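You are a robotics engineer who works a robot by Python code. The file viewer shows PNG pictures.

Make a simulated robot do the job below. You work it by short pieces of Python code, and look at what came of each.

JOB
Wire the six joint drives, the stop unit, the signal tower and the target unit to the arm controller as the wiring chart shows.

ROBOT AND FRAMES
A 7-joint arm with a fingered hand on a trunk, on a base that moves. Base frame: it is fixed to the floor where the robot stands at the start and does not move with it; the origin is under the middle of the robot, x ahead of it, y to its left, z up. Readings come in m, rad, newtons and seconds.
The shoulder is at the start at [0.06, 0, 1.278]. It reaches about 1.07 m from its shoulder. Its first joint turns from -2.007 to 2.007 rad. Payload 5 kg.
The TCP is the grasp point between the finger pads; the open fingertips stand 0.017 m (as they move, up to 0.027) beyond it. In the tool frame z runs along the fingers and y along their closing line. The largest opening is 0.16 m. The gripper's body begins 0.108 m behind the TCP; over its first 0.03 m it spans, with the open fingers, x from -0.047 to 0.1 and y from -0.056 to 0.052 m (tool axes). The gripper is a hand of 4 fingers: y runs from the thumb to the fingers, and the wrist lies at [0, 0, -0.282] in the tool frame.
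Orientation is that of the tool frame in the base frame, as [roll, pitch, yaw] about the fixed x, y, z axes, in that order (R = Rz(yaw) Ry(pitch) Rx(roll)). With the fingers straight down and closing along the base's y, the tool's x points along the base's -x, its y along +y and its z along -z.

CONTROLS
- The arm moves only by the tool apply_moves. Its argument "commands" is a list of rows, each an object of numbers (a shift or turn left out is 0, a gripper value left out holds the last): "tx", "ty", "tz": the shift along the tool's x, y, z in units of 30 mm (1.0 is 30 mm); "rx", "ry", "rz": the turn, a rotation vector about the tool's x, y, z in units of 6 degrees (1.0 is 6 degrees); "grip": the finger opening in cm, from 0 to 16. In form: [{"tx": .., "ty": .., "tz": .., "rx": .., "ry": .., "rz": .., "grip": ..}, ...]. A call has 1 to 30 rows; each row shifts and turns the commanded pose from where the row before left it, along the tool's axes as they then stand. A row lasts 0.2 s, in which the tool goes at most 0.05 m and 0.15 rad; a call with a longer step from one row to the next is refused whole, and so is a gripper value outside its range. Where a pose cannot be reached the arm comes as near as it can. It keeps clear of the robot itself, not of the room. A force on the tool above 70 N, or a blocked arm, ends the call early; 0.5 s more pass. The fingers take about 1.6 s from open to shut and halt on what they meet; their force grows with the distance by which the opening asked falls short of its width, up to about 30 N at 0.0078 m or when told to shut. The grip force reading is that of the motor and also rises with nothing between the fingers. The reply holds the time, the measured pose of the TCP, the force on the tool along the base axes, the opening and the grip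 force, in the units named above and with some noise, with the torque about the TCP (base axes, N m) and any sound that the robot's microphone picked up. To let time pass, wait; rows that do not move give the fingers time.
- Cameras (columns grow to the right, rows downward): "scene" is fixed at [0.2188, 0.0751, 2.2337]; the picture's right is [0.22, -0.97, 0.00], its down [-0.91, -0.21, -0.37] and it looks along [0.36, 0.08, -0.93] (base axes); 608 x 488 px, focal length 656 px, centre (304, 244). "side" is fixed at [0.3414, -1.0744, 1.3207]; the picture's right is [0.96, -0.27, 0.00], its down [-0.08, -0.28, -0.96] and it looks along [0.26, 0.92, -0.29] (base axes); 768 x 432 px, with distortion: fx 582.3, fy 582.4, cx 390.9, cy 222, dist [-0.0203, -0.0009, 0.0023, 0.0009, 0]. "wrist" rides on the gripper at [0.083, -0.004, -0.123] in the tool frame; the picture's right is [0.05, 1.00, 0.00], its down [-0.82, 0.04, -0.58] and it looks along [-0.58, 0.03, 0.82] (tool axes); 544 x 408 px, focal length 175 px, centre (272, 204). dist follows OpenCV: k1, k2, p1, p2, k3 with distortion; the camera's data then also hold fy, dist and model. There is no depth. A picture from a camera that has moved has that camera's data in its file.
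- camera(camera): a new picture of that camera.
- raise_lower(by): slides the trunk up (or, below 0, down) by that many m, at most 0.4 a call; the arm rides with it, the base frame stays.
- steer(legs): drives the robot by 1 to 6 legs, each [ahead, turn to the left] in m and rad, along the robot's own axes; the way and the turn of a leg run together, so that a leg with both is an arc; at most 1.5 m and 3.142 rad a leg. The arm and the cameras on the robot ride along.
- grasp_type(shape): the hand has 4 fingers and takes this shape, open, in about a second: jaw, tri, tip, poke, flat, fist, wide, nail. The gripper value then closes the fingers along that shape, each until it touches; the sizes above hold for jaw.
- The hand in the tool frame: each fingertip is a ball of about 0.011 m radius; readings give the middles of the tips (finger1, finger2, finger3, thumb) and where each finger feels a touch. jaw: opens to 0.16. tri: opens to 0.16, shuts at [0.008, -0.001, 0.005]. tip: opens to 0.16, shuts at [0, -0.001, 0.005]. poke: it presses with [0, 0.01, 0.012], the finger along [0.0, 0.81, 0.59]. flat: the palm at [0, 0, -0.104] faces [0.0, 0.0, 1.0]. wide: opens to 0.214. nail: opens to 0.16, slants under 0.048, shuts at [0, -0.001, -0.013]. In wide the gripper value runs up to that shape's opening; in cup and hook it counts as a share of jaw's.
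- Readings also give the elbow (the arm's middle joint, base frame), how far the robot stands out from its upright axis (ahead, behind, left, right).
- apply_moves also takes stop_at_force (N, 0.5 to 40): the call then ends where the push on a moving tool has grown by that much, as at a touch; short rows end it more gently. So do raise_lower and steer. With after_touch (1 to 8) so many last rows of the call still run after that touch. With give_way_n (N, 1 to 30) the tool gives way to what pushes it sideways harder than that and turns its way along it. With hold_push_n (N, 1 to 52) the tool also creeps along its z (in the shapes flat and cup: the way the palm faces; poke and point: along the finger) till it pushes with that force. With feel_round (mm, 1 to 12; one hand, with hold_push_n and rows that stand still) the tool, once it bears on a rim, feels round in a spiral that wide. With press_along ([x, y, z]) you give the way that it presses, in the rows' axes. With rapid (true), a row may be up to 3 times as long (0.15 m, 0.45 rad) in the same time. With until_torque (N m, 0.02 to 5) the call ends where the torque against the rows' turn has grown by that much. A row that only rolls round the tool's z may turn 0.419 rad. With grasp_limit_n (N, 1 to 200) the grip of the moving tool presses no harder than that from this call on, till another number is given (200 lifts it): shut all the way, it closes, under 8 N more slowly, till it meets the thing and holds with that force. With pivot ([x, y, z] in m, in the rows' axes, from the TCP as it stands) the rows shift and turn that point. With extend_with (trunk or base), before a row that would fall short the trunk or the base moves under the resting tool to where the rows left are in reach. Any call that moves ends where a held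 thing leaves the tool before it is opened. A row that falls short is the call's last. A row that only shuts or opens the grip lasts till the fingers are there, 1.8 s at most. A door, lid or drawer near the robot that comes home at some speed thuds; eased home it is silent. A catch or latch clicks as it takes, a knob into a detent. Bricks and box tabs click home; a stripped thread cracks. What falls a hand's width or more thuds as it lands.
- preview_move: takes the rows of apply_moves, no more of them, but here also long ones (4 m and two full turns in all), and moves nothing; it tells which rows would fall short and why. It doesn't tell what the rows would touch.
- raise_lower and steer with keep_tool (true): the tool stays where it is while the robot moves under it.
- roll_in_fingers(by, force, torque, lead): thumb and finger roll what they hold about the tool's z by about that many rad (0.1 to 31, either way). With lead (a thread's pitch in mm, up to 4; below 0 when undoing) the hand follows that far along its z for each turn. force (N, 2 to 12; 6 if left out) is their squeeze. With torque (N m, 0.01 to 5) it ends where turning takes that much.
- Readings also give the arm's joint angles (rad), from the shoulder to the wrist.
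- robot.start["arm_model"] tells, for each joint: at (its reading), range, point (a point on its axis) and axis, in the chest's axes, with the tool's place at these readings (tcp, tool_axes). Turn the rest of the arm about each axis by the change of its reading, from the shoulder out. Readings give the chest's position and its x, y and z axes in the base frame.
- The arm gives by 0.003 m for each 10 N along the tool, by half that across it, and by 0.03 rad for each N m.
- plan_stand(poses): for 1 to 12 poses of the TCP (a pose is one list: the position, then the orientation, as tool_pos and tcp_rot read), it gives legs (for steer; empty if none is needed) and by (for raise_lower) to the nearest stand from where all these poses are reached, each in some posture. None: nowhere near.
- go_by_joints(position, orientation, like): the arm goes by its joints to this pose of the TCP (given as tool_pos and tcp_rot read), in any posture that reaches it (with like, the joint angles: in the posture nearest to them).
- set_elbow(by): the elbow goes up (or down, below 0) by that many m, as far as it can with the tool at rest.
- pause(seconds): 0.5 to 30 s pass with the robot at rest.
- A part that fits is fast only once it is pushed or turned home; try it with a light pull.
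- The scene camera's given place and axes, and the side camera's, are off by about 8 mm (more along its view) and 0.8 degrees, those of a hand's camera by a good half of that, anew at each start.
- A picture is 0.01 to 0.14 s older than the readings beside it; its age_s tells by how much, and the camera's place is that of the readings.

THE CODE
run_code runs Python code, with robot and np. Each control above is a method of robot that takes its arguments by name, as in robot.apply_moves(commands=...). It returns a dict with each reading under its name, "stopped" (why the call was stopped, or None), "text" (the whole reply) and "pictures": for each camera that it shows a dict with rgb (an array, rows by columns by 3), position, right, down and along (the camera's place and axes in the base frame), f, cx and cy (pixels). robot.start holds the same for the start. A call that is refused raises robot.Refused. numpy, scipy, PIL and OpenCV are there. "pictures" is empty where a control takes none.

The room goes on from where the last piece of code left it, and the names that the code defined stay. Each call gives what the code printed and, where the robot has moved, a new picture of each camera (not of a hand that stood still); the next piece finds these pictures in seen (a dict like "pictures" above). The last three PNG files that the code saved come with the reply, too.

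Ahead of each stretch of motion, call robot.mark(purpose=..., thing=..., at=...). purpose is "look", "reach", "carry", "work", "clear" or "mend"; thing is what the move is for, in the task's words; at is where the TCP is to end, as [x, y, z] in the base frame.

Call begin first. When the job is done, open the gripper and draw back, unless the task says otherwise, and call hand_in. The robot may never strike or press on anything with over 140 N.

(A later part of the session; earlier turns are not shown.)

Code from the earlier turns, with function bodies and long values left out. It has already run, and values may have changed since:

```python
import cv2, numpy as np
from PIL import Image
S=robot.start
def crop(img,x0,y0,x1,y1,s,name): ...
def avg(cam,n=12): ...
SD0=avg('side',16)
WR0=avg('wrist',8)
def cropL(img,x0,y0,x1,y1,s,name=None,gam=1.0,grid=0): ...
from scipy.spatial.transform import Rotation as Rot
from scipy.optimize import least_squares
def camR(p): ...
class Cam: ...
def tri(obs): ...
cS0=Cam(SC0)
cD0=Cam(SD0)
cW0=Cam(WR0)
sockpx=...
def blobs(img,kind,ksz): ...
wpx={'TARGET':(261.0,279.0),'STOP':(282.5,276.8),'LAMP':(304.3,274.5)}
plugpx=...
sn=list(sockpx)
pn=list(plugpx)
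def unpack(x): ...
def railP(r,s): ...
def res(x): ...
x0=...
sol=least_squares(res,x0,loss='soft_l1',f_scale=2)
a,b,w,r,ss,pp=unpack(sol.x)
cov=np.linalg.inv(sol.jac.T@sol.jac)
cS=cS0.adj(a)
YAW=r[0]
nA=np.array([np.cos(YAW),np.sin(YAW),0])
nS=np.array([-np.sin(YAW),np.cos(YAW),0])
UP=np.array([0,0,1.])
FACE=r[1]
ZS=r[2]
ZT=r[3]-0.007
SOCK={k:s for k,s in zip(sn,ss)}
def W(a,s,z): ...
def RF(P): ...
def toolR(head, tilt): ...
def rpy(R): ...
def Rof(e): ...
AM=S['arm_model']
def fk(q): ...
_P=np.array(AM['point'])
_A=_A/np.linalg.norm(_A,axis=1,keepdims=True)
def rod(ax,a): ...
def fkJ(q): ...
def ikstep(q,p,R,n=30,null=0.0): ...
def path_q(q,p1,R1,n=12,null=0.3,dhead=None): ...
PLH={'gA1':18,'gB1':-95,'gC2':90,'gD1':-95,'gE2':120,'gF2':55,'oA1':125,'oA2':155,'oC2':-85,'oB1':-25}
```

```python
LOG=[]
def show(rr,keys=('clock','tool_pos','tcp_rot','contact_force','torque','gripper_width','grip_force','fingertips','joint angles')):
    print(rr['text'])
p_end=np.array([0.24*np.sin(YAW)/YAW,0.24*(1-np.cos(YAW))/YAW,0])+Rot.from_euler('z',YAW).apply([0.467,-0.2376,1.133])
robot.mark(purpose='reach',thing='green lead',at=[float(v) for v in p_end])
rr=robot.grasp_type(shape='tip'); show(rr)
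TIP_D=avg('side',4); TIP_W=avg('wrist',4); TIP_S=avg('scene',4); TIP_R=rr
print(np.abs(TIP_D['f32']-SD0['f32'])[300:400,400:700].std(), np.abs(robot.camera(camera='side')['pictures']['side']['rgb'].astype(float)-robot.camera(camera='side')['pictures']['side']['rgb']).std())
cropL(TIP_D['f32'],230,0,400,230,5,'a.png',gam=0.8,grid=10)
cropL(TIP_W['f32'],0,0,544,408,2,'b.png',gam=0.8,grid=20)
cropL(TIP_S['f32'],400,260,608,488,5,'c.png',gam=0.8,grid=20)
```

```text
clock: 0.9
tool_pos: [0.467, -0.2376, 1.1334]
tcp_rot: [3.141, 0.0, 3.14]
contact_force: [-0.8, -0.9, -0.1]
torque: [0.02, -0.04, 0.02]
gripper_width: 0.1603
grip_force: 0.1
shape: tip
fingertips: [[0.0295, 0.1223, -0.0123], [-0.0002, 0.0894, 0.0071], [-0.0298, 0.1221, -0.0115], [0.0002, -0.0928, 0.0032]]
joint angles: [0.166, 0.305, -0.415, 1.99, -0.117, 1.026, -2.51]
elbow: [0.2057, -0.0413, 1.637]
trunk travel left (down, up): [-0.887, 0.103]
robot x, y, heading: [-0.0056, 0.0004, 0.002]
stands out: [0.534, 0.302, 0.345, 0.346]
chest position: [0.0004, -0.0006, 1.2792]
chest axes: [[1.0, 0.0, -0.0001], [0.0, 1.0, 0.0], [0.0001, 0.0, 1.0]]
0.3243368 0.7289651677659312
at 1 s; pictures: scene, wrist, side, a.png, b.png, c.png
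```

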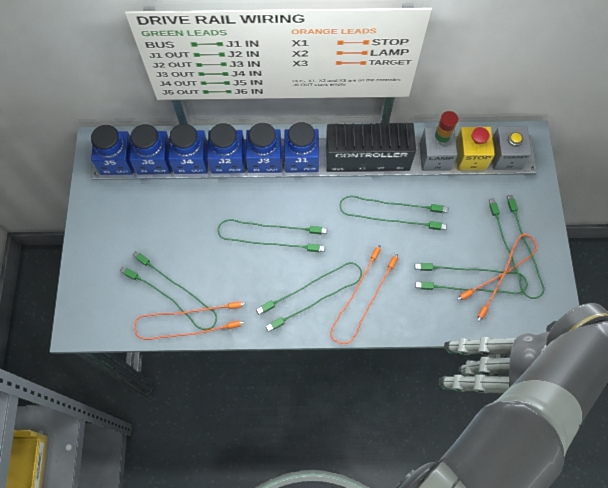

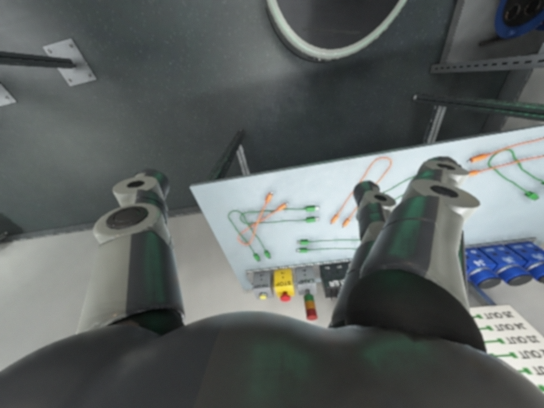

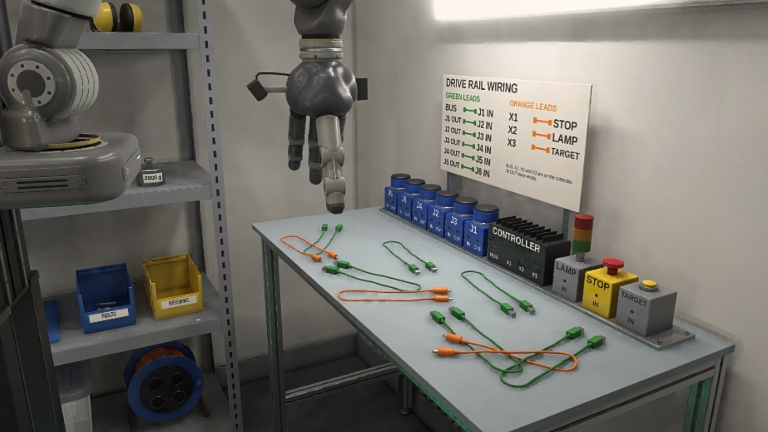

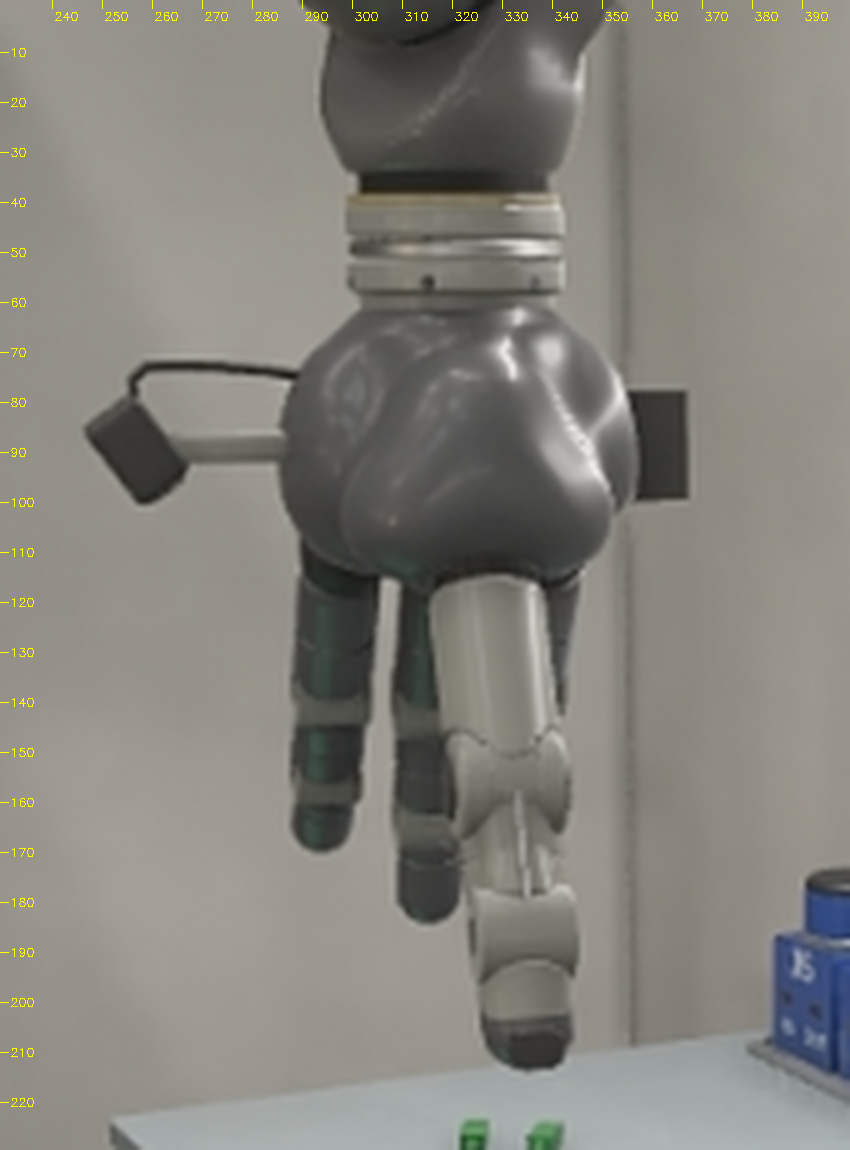

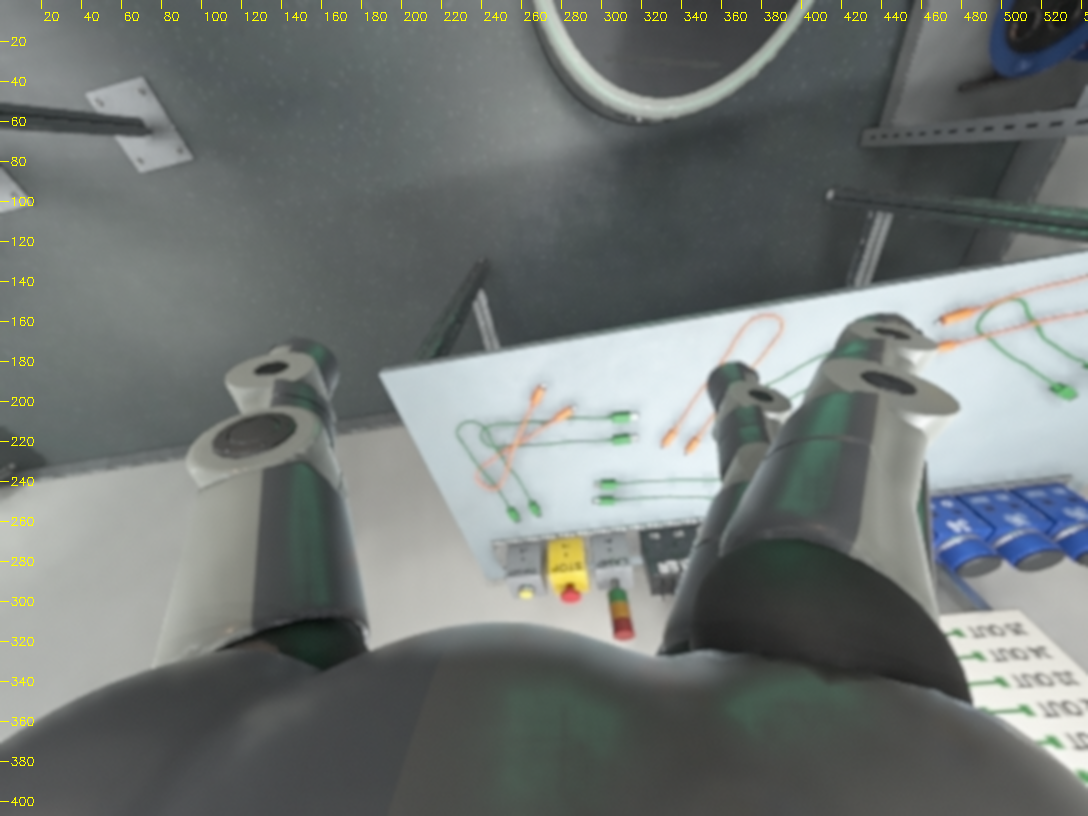

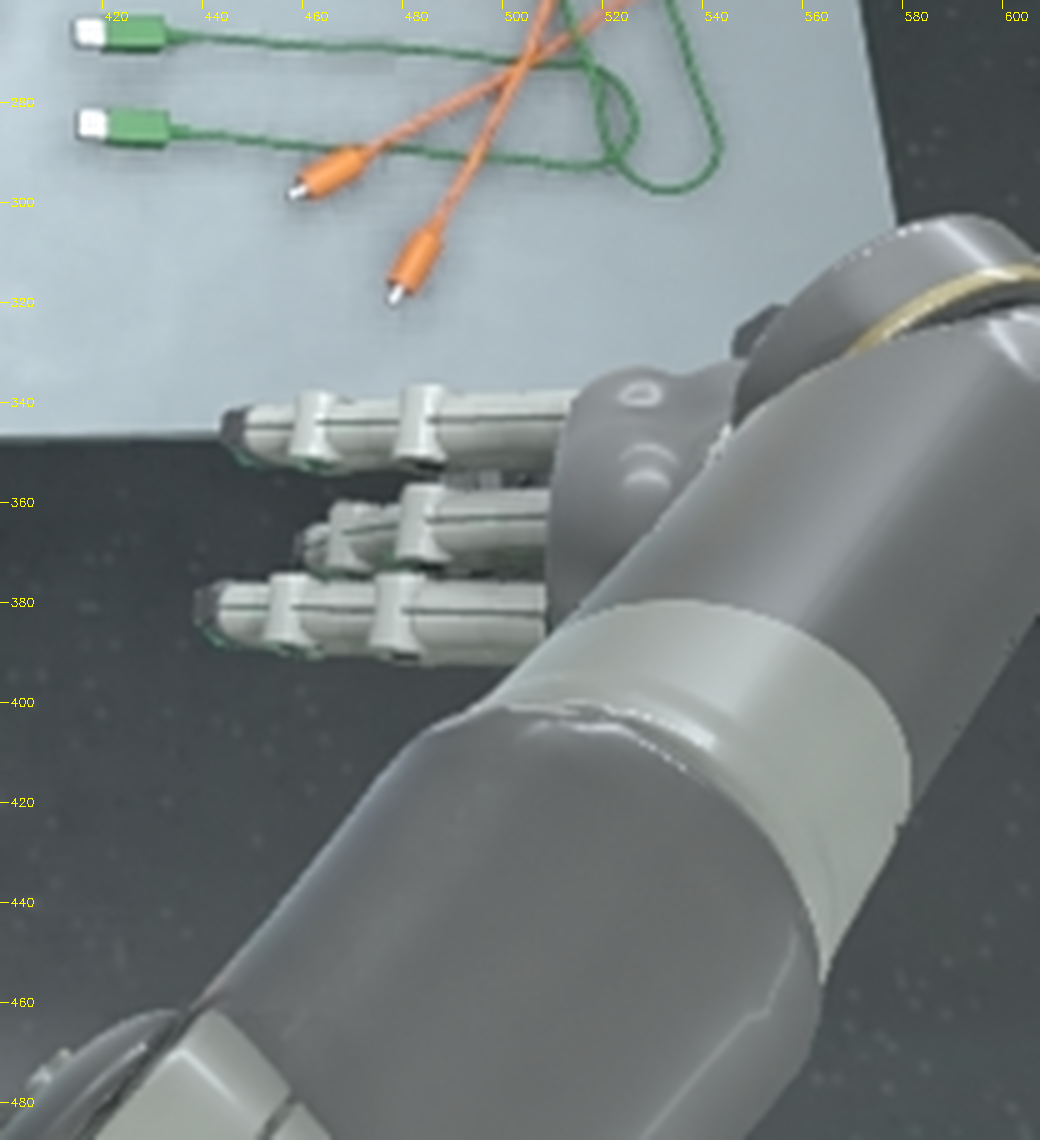

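```python
rr=robot.steer(legs=[[0.24,float(YAW)]]); show(rr)
W1=avg('wrist',4); S1=avg('scene',4); D1=avg('side',4); R1_=rr
cropL(W1['f32'],150,100,480,330,4,'a.png',grid=10)
```

```text
clock: 3.0
tool_pos: [0.7497, -0.0915, 1.1337]
tcp_rot: [-3.141, 0.0, -2.906]
contact_force: [0.1, 0.4, -0.7]
torque: [0.02, 0.04, 0.0]
gripper_width: 0.1603
grip_force: 0.1
shape: tip
fingertips: [[0.0307, 0.1241, -0.015], [0.0004, 0.091, 0.0058], [-0.0297, 0.1238, -0.0153], [0.0002, -0.0928, 0.0032]]
joint angles: [0.164, 0.304, -0.415, 1.99, -0.117, 1.026, -2.51]
elbow: [0.4489, 0.0361, 1.6379]
trunk travel left (down, up): [-0.887, 0.103]
robot x, y, heading: [0.2417, 0.0323, 0.235]
stands out: [0.535, 0.302, 0.345, 0.346]
chest position: [0.2399, 0.0287, 1.2774]
chest axes: [[0.9719, 0.2354, -0.0005], [-0.2354, 0.9719, 0.0], [0.0004, 0.0001, 1.0]]
at 3 s; pictures: scene, wrist, side, a.png
```

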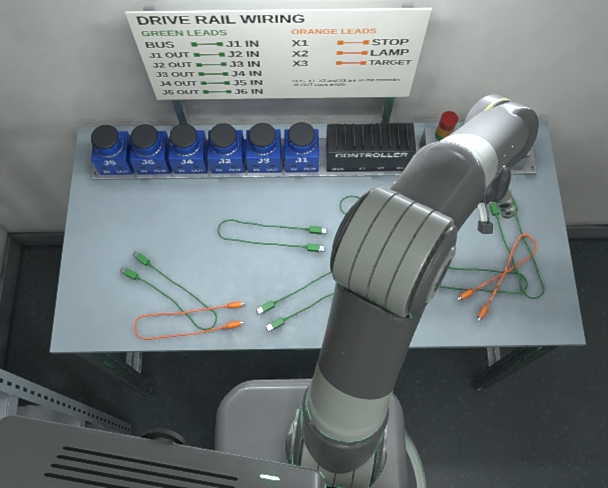

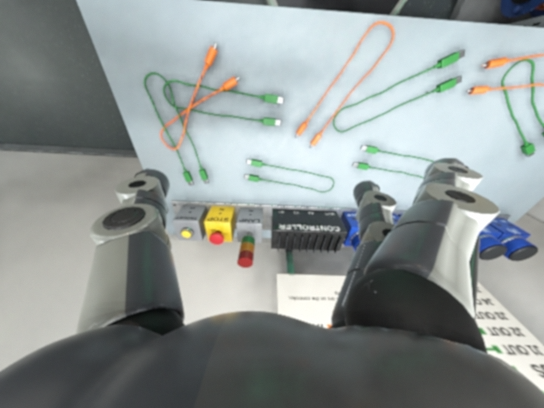

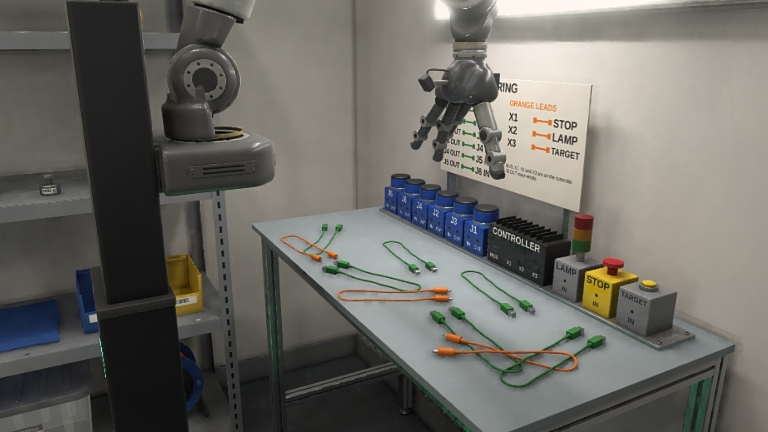

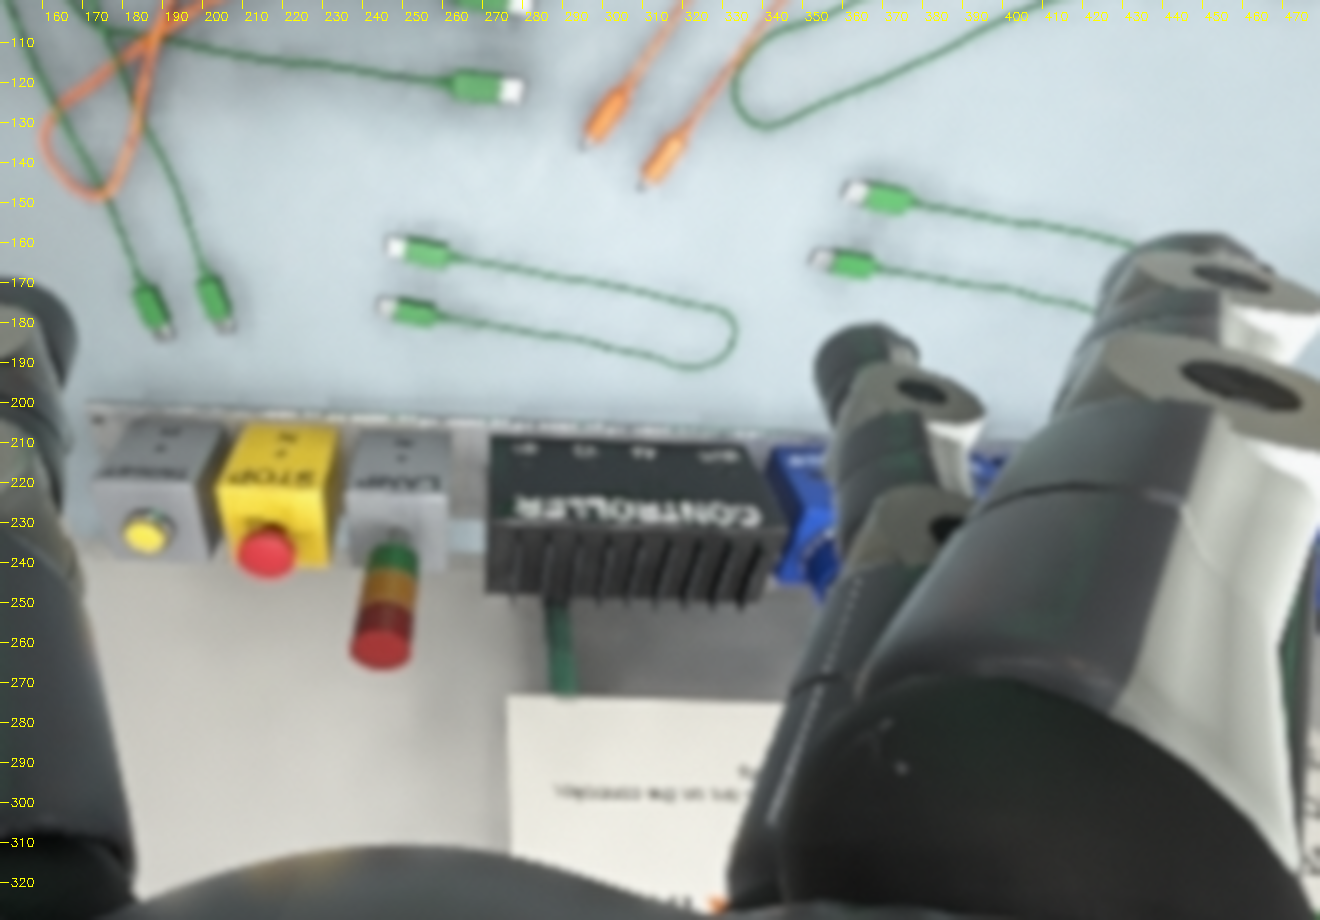

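```python
# ---- hand-eye nominal from readings
def toolpose(rr): return np.array(rr['tool_pos'],float),Rof(rr['tcp_rot'])
for pic,rd in((WR0,S),(TIP_W,TIP_R),(W1,R1_)):
    p,R=toolpose(rd); c=Cam(pic); print(R.T@(c.C-p),(c.R@R).round(4).tolist())
print('g',[(c.tolist(),int(a)) for c,a in blobs(W1['rgb'],'g',4) if c[1]<200])
print('o',[(c.tolist(),int(a)) for c,a in blobs(W1['rgb'],'o',4) if c[1]<200])
c1=Cam(W1).adj(np.r_[0,0,0,w[3:]])
for k,p in zip(pn,pp): print(k,c1.proj(np.r_[p,r[3]]).round(1))
for k in ('TARGET','STOP','LAMP'): print(k,c1.proj(W(FACE,SOCK[k],ZS)).round(1))
```

```text
[ 0.0821 -0.0046 -0.1224] [[0.0531, 0.9986, -0.0015], [-0.8158, 0.0425, -0.5767], [-0.5759, 0.0318, 0.8169]]
[ 0.0821 -0.0047 -0.1224] [[0.0531, 0.9986, -0.0017], [-0.8158, 0.0424, -0.5768], [-0.5759, 0.032, 0.8169]]
[ 0.0832 -0.0069 -0.1216] [[0.0529, 0.9986, -0.0007], [-0.8158, 0.0428, -0.5767], [-0.5759, 0.0311, 0.817]]
g [([448.2, 61.5], 248), ([532.7, 70.3], 101), ([446.4, 86.5], 208), ([168.3, 83.3], 33), ([503.5, 83.0], 20), ([533.5, 94.0], 44), ([508.0, 99.5], 64), ([270.1, 99.1], 153), ([173.5, 103.5], 24), ([533.5, 103.0], 20), ([511.5, 111.5], 16), ([537.5, 114.5], 16), ([268.9, 122.1], 121), ([542.5, 124.5], 8), ([528.7, 148.3], 160), ([372.8, 150.5], 93), ([257.6, 164.1], 90), ([364.3, 167.1], 77), ([203.7, 174.7], 96), ([187.9, 176.6], 94), ([254.5, 179.0], 74)]
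o [([211.0, 57.7], 168), ([498.4, 63.2], 155), ([229.3, 85.2], 139), ([481.4, 90.3], 126), ([189.9, 108.9], 67), ([302.6, 128.6], 75), ([316.6, 139.6], 53)]
gA1 [189.5 176.4]
gA2 [205.2 174.4]
gB1 [256.  178.2]
gB2 [258.9 163.3]
gC1 [271.3 122.3]
gC2 [273.5  99.5]
gD1 [364.7 166.5]
gD2 [373.5 150.4]
gE1 [447.6  87. ]
gE2 [449.9  61.8]
gF1 [529.9 149.5]
gF2 [552.5 135.7]
oA1 [232.2  84.3]
oA2 [213.3  57.6]
oB1 [317.7 140.3]
oB2 [304.1 129.1]
oC1 [481.8  91.3]
oC2 [499.1  64.5]
TARGET [191.9 212. ]
STOP [222.3 213.3]
LAMP [252.  214.6]
at 3 s; pictures: none, as the robot has not moved
```

```python
PC=np.array([0,0,0.005])   # pinch point in tool frame
TILT=np.radians(27); PSI=np.radians(6)
def handR(head,tilt=None,psi=None): return toolR(head+(PSI if psi is None else psi),TILT if tilt is None else tilt)
def tcp_for(pinch,R): return np.asarray(pinch)-R@PC
def hd(h): return np.array([np.cos(h),np.sin(h),0.])
def to_rows(p0,R0,poses,grips=None):
    rows=[];p,R=np.array(p0),R0
    for i,(p1,R1) in enumerate(poses):
        t=R.T@(p1-p)/0.03; rv=Rot.from_matrix(R.T@R1).as_rotvec()/np.radians(6)
        row=dict(tx=float(t[0]),ty=float(t[1]),tz=float(t[2]),rx=float(rv[0]),ry=float(rv[1]),rz=float(rv[2]))
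        if grips is not None and grips[i] is not None: row['grip']=float(grips[i])
        rows.append(row); p,R=p1,R1
    return rows
def head_tilt(R):
    y=R[:,1]; h=np.arctan2(-y[0],y[1]); z=R[:,2]; return h,np.arctan2(z@hd(h),-z[2])
def bez(ctrl,u):
    c=np.array(ctrl,float)
    while len(c)>1: c=c[:-1]*(1-u)+c[1:]*u
    return c[0]
def sstep(u,a=0,b=1):
    x=np.clip((u-a)/(b-a),0,1); return x*x*(3-2*x)
def curve(p0,R0,p1,R1,mids=(),dhead=None,rot=(0,1),vmax=0.04,wmax=0.13,nmin=2):
    """smooth path: Bezier in place, heading turned by dhead (default the short way), eased at both ends"""
    h0,t0=head_tilt(R0);h1,t1=head_tilt(R1)
    if dhead is None: dhead=(h1-h0+np.pi)%(2*np.pi)-np.pi
    else: dhead=dhead+((h1-h0-dhead+np.pi)%(2*np.pi)-np.pi)
    E0=Rot.from_matrix(toolR(h0,t0).T@R0).as_rotvec();E1=Rot.from_matrix(toolR(h1,t1).T@R1).as_rotvec()
    def at(u):
        v=np.clip((u-rot[0])/(rot[1]-rot[0]),0,1)
        return bez([p0,*mids,p1],u),toolR(h0+dhead*v,t0+(t1-t0)*v)@Rot.from_rotvec(E0*(1-v)+E1*v).as_matrix()
    U=np.linspace(0,1,201);ps=[at(u) for u in U];c=[0]
    for (a,Ra),(b,Rb) in zip(ps[:-1],ps[1:]):
        c.append(c[-1]+max(np.linalg.norm(b-a)/vmax,np.arccos(np.clip((np.trace(Ra.T@Rb)-1)/2,-1,1))/wmax,1e-6))
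    c=np.array(c);n=max(nmin,int(np.ceil(c[-1]+1.5)))
    while True:
        wgt=np.array([min(1,(i+1)/2.5,(n-i)/2.5) for i in range(n)])
        if c[-1]/wgt.sum()*wgt.max()<=1.02: break
        n+=1
    cs=np.cumsum(wgt)/wgt.sum()*c[-1]
    return [at(np.interp(x,c,U)) for x in cs]
ST={'rr':rr}
def cur(): return toolpose(ST['rr'])
def brief(rr):
    p,R=toolpose(rr);h,t=head_tilt(R)
    print('t',rr['clock'],'pinch(a,s,z)',RF(p+R@PC),'head %.1f tilt %.1f roll %.1f'%(np.degrees((h-YAW+np.pi)%(2*np.pi)-np.pi),np.degrees(t),np.degrees(np.arcsin(R[2,1]))),'F(a,s,z)',RF(rr['contact_force']).round(1),'T',RF(rr['torque']).round(2),'w',rr['gripper_width'],'gf',rr['grip_force'],'q',rr['joint angles'],'stopped:',rr['stopped'])
    known=('clock','tool_pos','tcp_rot','contact_force','torque','gripper_width','grip_force','shape','joint angles','elbow','trunk travel','robot x','stands out','chest')
    for l in rr['text'].split('\n'):
        if not l.startswith(known): print('   ',l)
def run(rows,**kw):
    rr=robot.apply_moves(commands=rows,**kw); ST['rr']=rr; LOG.append((rows,kw,{k:v for k,v in rr.items() if k!='pictures'})); brief(rr); return rr
def prev(poses,step=1):
    p,R=cur(); ps=list(poses[step-1::step]); 
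    if ps[-1] is not poses[-1]: ps.append(poses[-1])
    print(robot.preview_move(commands=to_rows(p,R,ps))['text'])
def mark(purpose,thing,p): robot.mark(purpose=purpose,thing=thing,at=[round(float(v),4) for v in p])
a_=cS.onz(np.array([100+1038/5-.5,190+286/5-.5]),r[3]); b_=cS.onz(np.array([100+1124/5-.5,190+294/5-.5]),r[3])
hD=np.arctan2(*(b_-a_)[1::-1]); print(np.degrees(hD-YAW))
cD2=np.r_[pp[pn.index('gD2')],ZT]
Rg=handR(hD); pg=tcp_for(cD2-0.005*hd(hD)+UP*0.012,Rg)
p0,R0=cur()
path1=curve(p0,R0,pg+UP*0.05,Rg,mids=[pg+UP*0.16]); print(len(path1))
Ri=handR(YAW); pi_=tcp_for(W(FACE-0.05,SOCK['BUS'],ZS+0.004),Ri)
path2=curve(pg,Rg,pi_,Ri,mids=[pg+UP*0.06,pi_-nA*0.06+UP*0.02]); print(len(path2))
prev(path1); prev(path1+[(pg,Rg)]+path2,2)
```

```text
-96.52360648914497
15
15
every row is in reach
fingertips at the last pose, as now bent (base frame): [[0.846, 0.234, 0.882], [0.82, 0.191, 0.877], [0.858, 0.182, 0.91], [0.641, 0.15, 0.879]]
every row is in reach
fingertips at the last pose, as now bent (base frame): [[0.809, 0.243, 0.868], [0.855, 0.222, 0.863], [0.859, 0.261, 0.896], [0.915, 0.049, 0.865]]
at 3 s; pictures: scene, wrist, side
```

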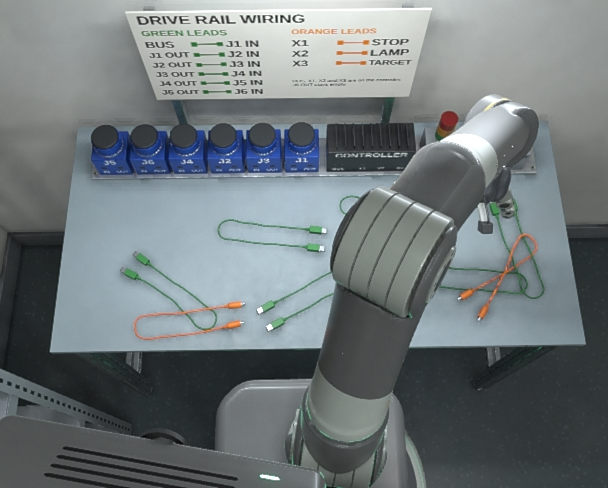

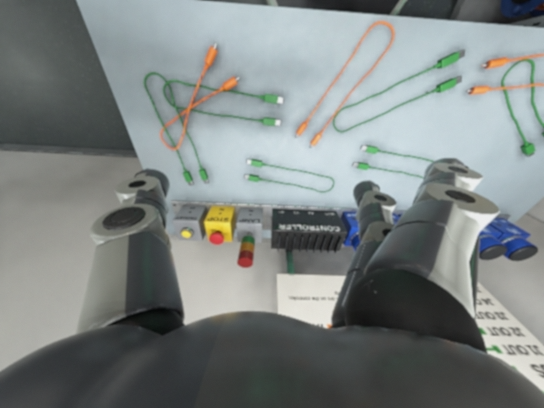

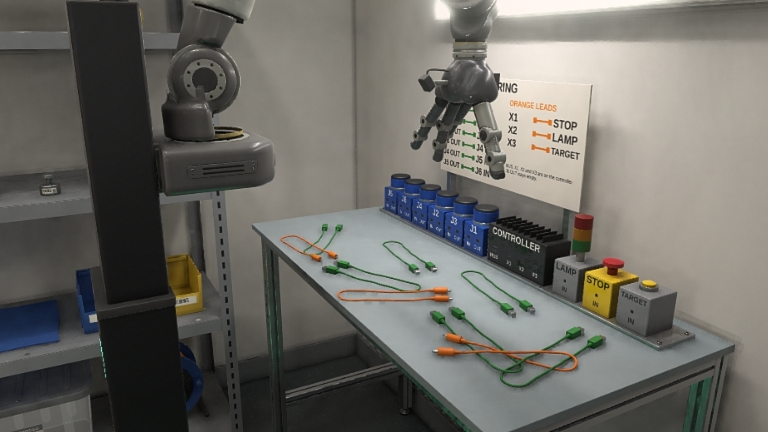

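```python
mark('reach','green lead for BUS to J1 IN',pg)
rr=run(to_rows(p0,R0,path1,[2.3]*len(path1)))
print('target',RF(pg+UP*0.05+Rg@PC))
W2=avg('wrist',3); D2=avg('side',3); R2_=rr
p,R=toolpose(rr); c=Cam(W2); print(R.T@(c.C-p))
cropL(W2['f32'],190,110,350,270,7,'a.png',grid=10)
cropL(D2['f32'],330,120,500,300,6,'b.png',grid=10)
```

```text
t 6.4 pinch(a,s,z) [ 0.7514 -0.0034  0.8781] head -90.5 tilt 27.1 roll 0.0 F(a,s,z) [-0.3 -0.3 -0.2] T [-0.01  0.01 -0.01] w 0.024 gf 0.2 q [-1.028, 1.148, -0.834, 1.96, 0.469, 0.672, -0.265] stopped: None
    fingertips: [[0.0307, 0.1241, -0.015], [0.0003, 0.0222, 0.0061], [-0.0297, 0.1238, -0.0153], [-0.0001, -0.0249, 0.0032]]
    joints allow a turn about the tool's z of: [3.491, -3.84]
target [ 0.7528 -0.0039  0.8787]
[ 0.0807 -0.0047 -0.1224]
at 6 s; pictures: scene, wrist, side, a.png, b.png
```

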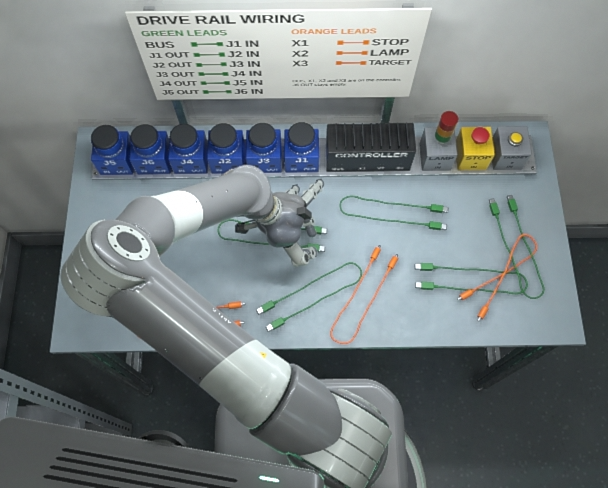

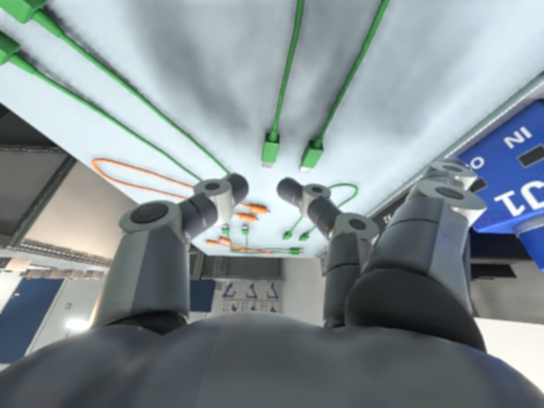

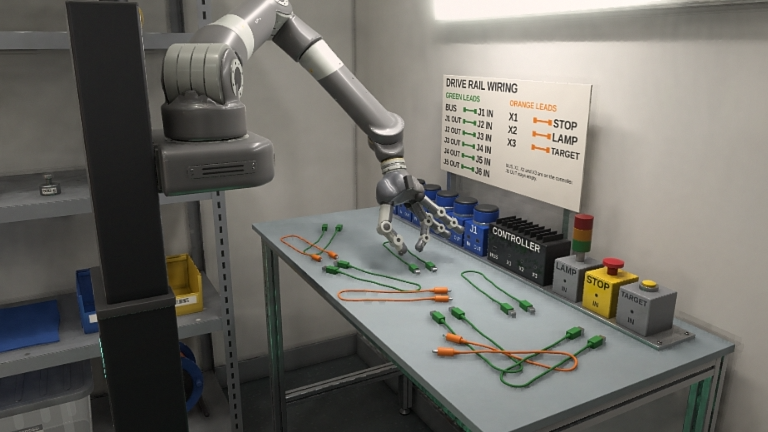

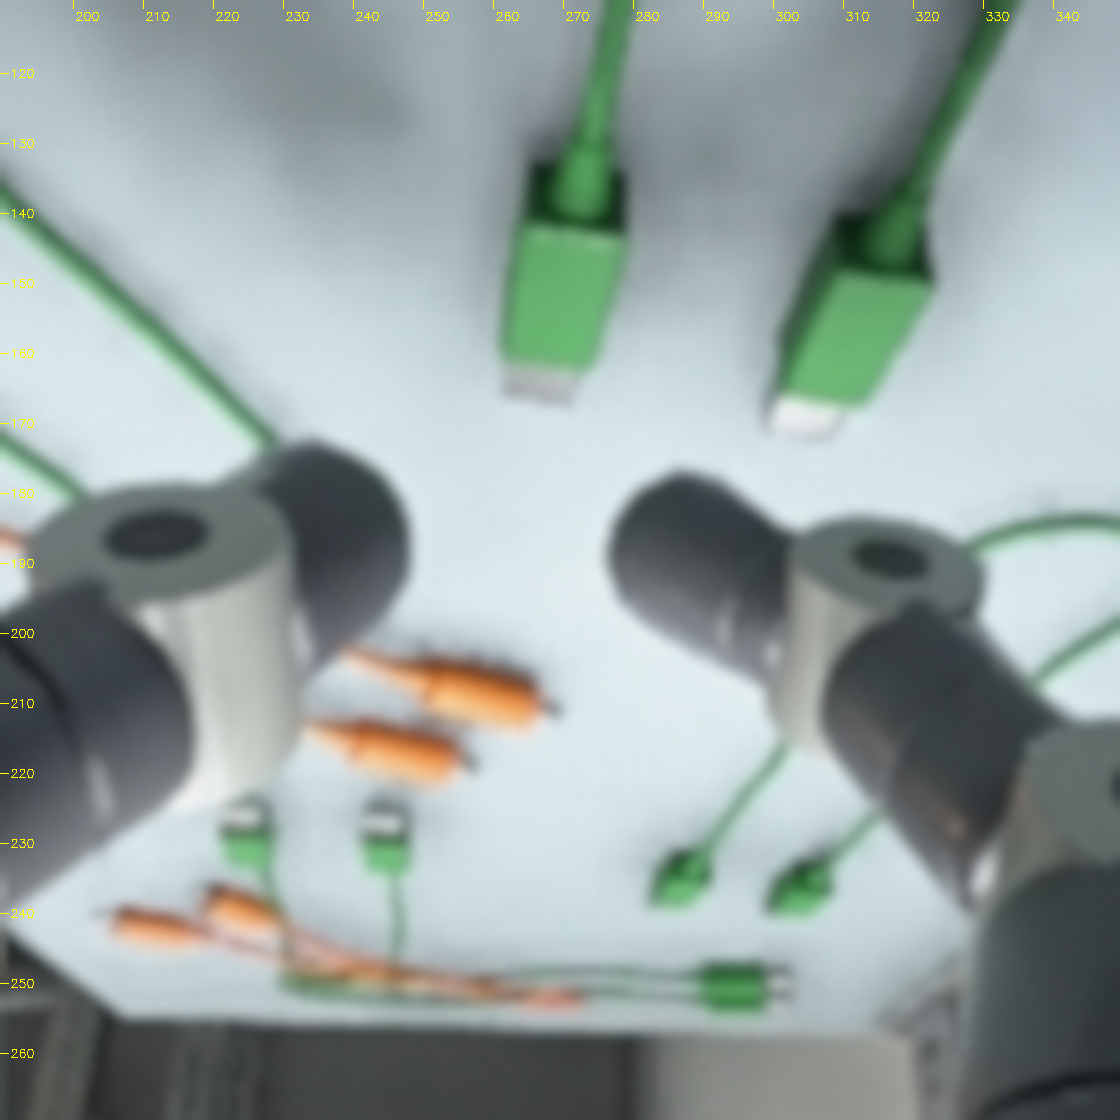

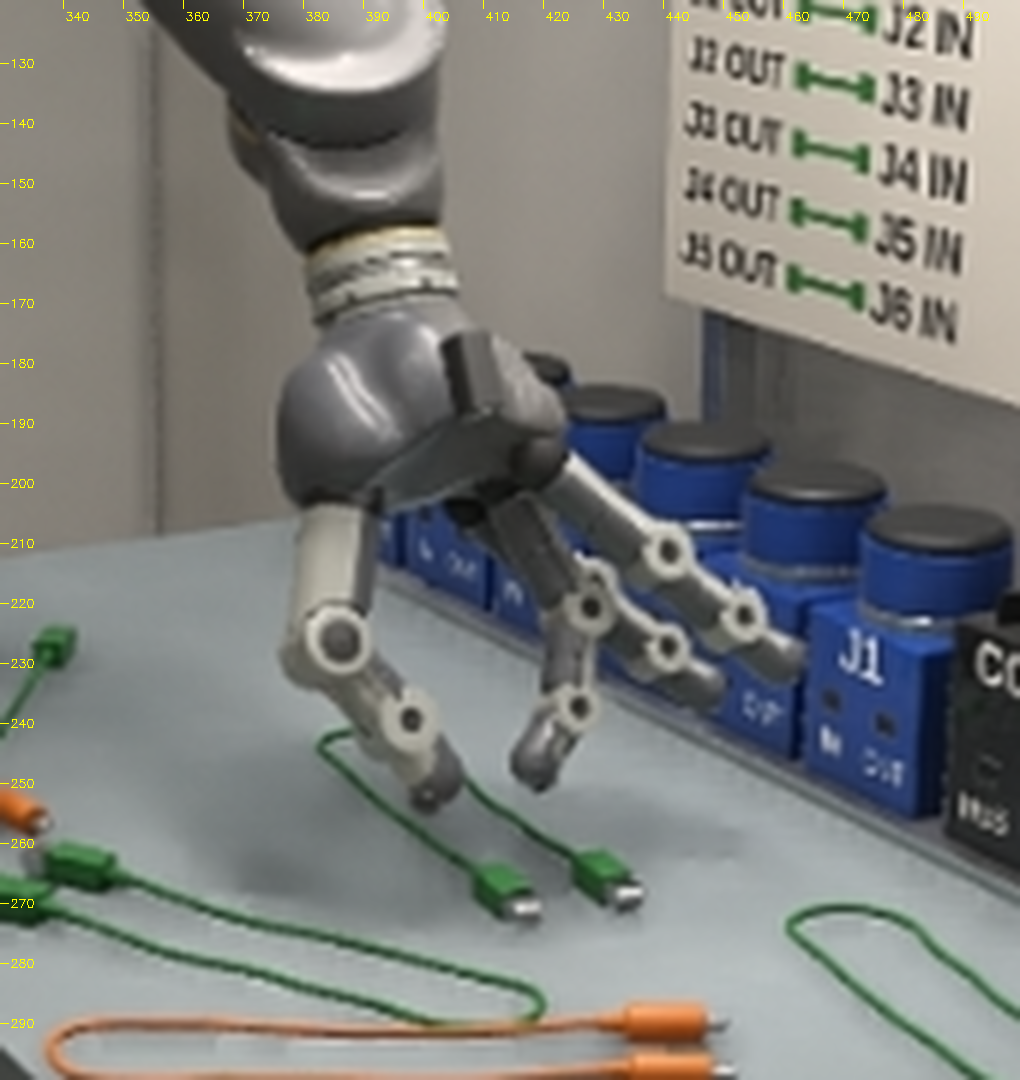

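```python
def box_faces(x0,x1,w,h,lab,z0=0):
    y=w/2;z=h/2
    F={'top':([(x0,-y,z),(x1,-y,z),(x1,y,z),(x0,y,z)],(0,0,1)),'bot':([(x0,-y,-z),(x1,-y,-z),(x1,y,-z),(x0,y,-z)],(0,0,-1)),
       'l':([(x0,y,-z),(x1,y,-z),(x1,y,z),(x0,y,z)],(0,1,0)),'r':([(x0,-y,-z),(x1,-y,-z),(x1,-y,z),(x0,-y,z)],(0,-1,0)),
       'rear':([(x0,-y,-z),(x0,y,-z),(x0,y,z),(x0,-y,z)],(-1,0,0)),'front':([(x1,-y,-z),(x1,y,-z),(x1,y,z),(x1,-y,z)],(1,0,0))}
    return [(np.array(v,float)+[0,0,z0],np.array(n,float),lab+i if lab else 0) for i,(v,n) in enumerate(F.values())]
def cyl_faces(x0,x1,r0,r1,lab,nl=4,n=16):
    an=np.arange(n+1)*2*np.pi/n-np.pi/n*0; out=[]
    for i in range(n):
        a,b=an[i],an[i+1];m=(a+b)/2
        out.append((np.array([(x0,r0*np.sin(a),r0*np.cos(a)),(x1,r1*np.sin(a),r1*np.cos(a)),(x1,r1*np.sin(b),r1*np.cos(b)),(x0,r0*np.sin(b),r0*np.cos(b))]),np.array([(r0-r1)/(x1-x0),np.sin(m),np.cos(m)]),lab+int(((m+np.pi/nl)%(2*np.pi))//(2*np.pi/nl)) if lab else 0))
    out.append((np.array([(x0,r0*np.sin(a),r0*np.cos(a)) for a in an[:-1]]),np.array([-1.,0,0]),lab+nl if lab else 0))
    out.append((np.array([(x1,r1*np.sin(a),r1*np.cos(a)) for a in an[:-1]]),np.array([1.,0,0]),lab+nl+1 if lab else 0))
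    return out
GD=dict(L=0.028,w=0.015,h=0.013,ln=0.013,wn=0.0117,hn=0.008,rs=0.0035,ls=0.010,rc=0.0022)
OD=dict(L=0.028,w=0.014,h=0.014,ln=0.010,wn=0.0055,rs=0.0035,ls=0.010,rc=0.0022)
def parts(kind,D):
    L=D['L']
    tail=[cyl_faces(-L-0.03,-L-D['ls'],D['rc'],D['rc'],20,1,8),cyl_faces(-L-D['ls'],-L,D['rs']*0.85,D['rs'],24,1,8)]
    if kind=='g': return tail+[box_faces(-L,0,D['w'],D['h'],1),box_faces(0,D['ln'],D['wn'],D['hn'],7)]
    return tail+[cyl_faces(-L,0,D['w']/2,D['w']/2,1,8,24),cyl_faces(0,D['ln'],D['wn']/2,D['wn']/2,12,1,12)]
def plugR(h,pitch=0,roll=0): return Rot.from_euler('ZYX',[h,-pitch,roll]).as_matrix()
SSF=6
def render(cam,P,R,prts,roi):
    x0,y0,x1,y1=roi; lab=np.zeros(((y1-y0)*SSF,(x1-x0)*SSF),np.uint8); Cl=R.T@(cam.C-P)
    order=sorted(prts,key=lambda f:-max(0,min(v[:,0].min() for v,_,_ in f)-Cl[0],Cl[0]-max(v[:,0].max() for v,_,_ in f)))
    for f in order:
        for v,n,l in f:
            if (Cl-v[0])@n<=0: continue
            uv=(cam.proj(P+v@R.T)-[x0,y0]+0.5)*SSF-0.5
            cv2.fillConvexPoly(lab,np.round(uv*16).astype(np.int32),int(l),cv2.LINE_8,4)
    return lab
def chroma(img,kind):
    f=img.astype(np.float32)
    return f[...,1]-0.45*f[...,0]-0.55*f[...,2] if kind=='g' else f[...,0]-0.9*f[...,2]
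class View:
    def __init__(s,cam,pic,kind,P,R,D,sig=0.9,pad=4,mask=None):
        s.cam=cam;s.sig=sig;s.kind=kind;s.pic=pic
        L=D['L'];w=D['w']/2;h=D['h']/2
        pts=np.array([(x,y,z) for x in(-L-0.004,0.004) for y in(-w,w) for z in(-h,h)])
        uv=cam.proj(P+pts@R.T); H,Wd=pic['rgb'].shape[:2]
        x0,y0=np.maximum(np.floor(uv.min(0)).astype(int)-pad-3,0);x1,y1=np.minimum(np.ceil(uv.max(0)).astype(int)+pad+4,[Wd,H]);s.roi=(int(x0),int(y0),int(x1),int(y1))
        m=np.zeros((y1-y0,x1-x0),np.uint8);cv2.fillConvexPoly(m,cv2.convexHull(np.round(uv-[x0,y0]).astype(np.int32)),1)
        s.m=cv2.dilate(m,cv2.getStructuringElement(cv2.MORPH_ELLIPSE,(2*pad+1,2*pad+1)))>0
        if mask is not None: s.m&=mask[y0:y1,x0:x1]
        s.y=chroma(pic['f32'],kind)[y0:y1,x0:x1][s.m]
    def res(s,P,R,prts,cam=None,sig=None):
        lab=render(cam or s.cam,P,R,prts,s.roi);x0,y0,x1,y1=s.roi;cols=[];pri=[]
        for l in np.flatnonzero(np.bincount(lab.ravel()))[1:]:
            if (s.kind=='g' and 7<=l<=12) or (s.kind=='o' and 12<=l<=14): continue
            c=cv2.resize((lab==l).astype(np.float32),(x1-x0,y1-y0),interpolation=cv2.INTER_AREA)
            cols.append(cv2.GaussianBlur(c,(0,0),sig or s.sig)[s.m]); pri.append(35 if s.kind=='g' else 130)
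        A=np.column_stack(cols+[np.ones(len(s.y))]);k=len(cols);lam=0.3
        co=np.linalg.solve(A.T@A+np.diag([lam**2]*k+[1e-6]),A.T@s.y+np.r_[lam**2*np.array(pri),0])
        s.co=co;s.fit=A@co
        return (s.fit-s.y)/(3.0 if s.kind=='g' else 8.0)
def gn(f,x0,steps,it=12,verbose=False,huber=2.5):
    x=np.array(x0,float);steps=np.array(steps,float)
    def cost(r_): a=np.abs(r_);return np.sum(np.where(a<huber,a*a,2*huber*a-huber**2))
    r0=f(x);c0=cost(r0)
    for i in range(it):
        J=np.column_stack([(f(x+np.eye(len(x))[j]*steps[j])-f(x-np.eye(len(x))[j]*steps[j]))/2 for j in range(len(x))])
        wt=np.minimum(1,huber/np.maximum(np.abs(r0),1e-9));H=J.T@(J*wt[:,None]);d=-np.linalg.solve(H+1e-3*np.eye(len(x)),J.T@(wt*r0))
        best=None
        for al in (2,1,0.5):
            r1=f(x+al*d*steps);c1=cost(r1)
            if c1<c0 and (best is None or c1<best[0]): best=(c1,r1,al)
        if best is None: break
        x=x+best[2]*d*steps;c0,r0=best[:2]
        if verbose: print(i,c0)
        if np.abs(best[2]*d).max()<0.05: break
    f(x)
    return x,np.sqrt(np.diag(np.linalg.inv(H+1e-3*np.eye(len(x)))))*steps,np.sqrt(np.mean(r0**2))
def overlay(pic,cam,items,roi,s,gam=0.8):
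    x0,y0,x1,y1=roi;c=cropL(pic['f32'],x0,y0,x1,y1,s,gam=gam,grid=10)
    for P,R,prts in items:
        Cl=R.T@(cam.C-P)
        for f in prts:
            for v,n,l in f:
                if (Cl-v[0])@n>0 and (len(f)==6 or len(v)>4):
                    uv=(cam.proj(P+v@R.T)-[x0,y0]+0.5)*s; cv2.polylines(c,[np.round(uv).astype(np.int32)],True,(255,0,0),1)
    return c
cW2=Cam(W2)
import time;t0=time.time()
# start values from the picture
init=[]
for uvf,uvr in(((267.5,161.5),(271.5,142.5)),((306.5,166.5),(316,149))):
    f_=cW2.onz(np.array(uvf),ZT+0.013);b_=cW2.onz(np.array(uvr),ZT+0.013);init+=[f_[0],f_[1],np.arctan2(*(f_-b_)[1::-1])];print(RF(f_),np.linalg.norm(f_-b_),np.degrees(init[-1]-YAW))
vs=[View(cW2,W2,'g',np.r_[init[3*i:3*i+2],ZT+0.0065],plugR(init[3*i+2]),GD) for i in range(2)]
def f(x):
    D=dict(GD,L=x[6],w=x[7],h=x[8],rs=x[9]);pr=parts('g',D)
    return np.concatenate([vs[i].res(np.r_[x[3*i:3*i+2],ZT+x[8]/2],plugR(x[3*i+2]),pr,sig=x[10]) for i in range(2)])
x,sd,e=gn(f,init+[0.028,0.015,0.013,0.0035,0.9],[3e-4,3e-4,0.015]*2+[4e-4]*4+[0.1]);print(x,sd,e,time.time()-t0)
D=dict(GD,L=x[6],w=x[7],h=x[8],rs=x[9])
print(RF(np.r_[x[:2],0]),RF(np.r_[x[3:5],0]),np.degrees(x[[2,5]]-YAW))
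Image.fromarray(overlay(W2,cW2,[(np.r_[x[3*i:3*i+2],ZT+x[8]/2],plugR(x[3*i+2]),parts('g',D)) for i in range(2)],(245,115,335,180),12)).save('a.png')
cropL(W2['f32'],440,90,544,220,7,'b.png',gam=0.7,grid=10)
for t in R2_['fingertips']: print(Cam(W2).proj(toolpose(R2_)[0]+toolpose(R2_)[1]@np.array(t)))
```

```text
[ 0.7462 -0.0168  0.8297] 0.026354844553784604 -97.00381932532542
[ 0.7887 -0.0221  0.8297] 0.026200880684347592 -97.72782277088214
[ 0.7306  0.1542 -1.4644  0.7745  0.1589 -1.4607  0.0268  0.0139  0.0103  0.0035  1.3442] [0.     0.0001 0.0014 0.0001 0.0001 0.0017 0.0001 0.     0.0001 0.     0.0148] 0.7127430826558878 1.1490094661712646
[ 0.7464 -0.0202  0.    ] [ 0.7902 -0.0259  0.    ] [-97.373 -97.162]
[454.6977 180.7018]
[297.4934 195.0329]
[409.9951 241.6963]
[242.5624 194.8342]
at 6 s; pictures: a.png, b.png
```

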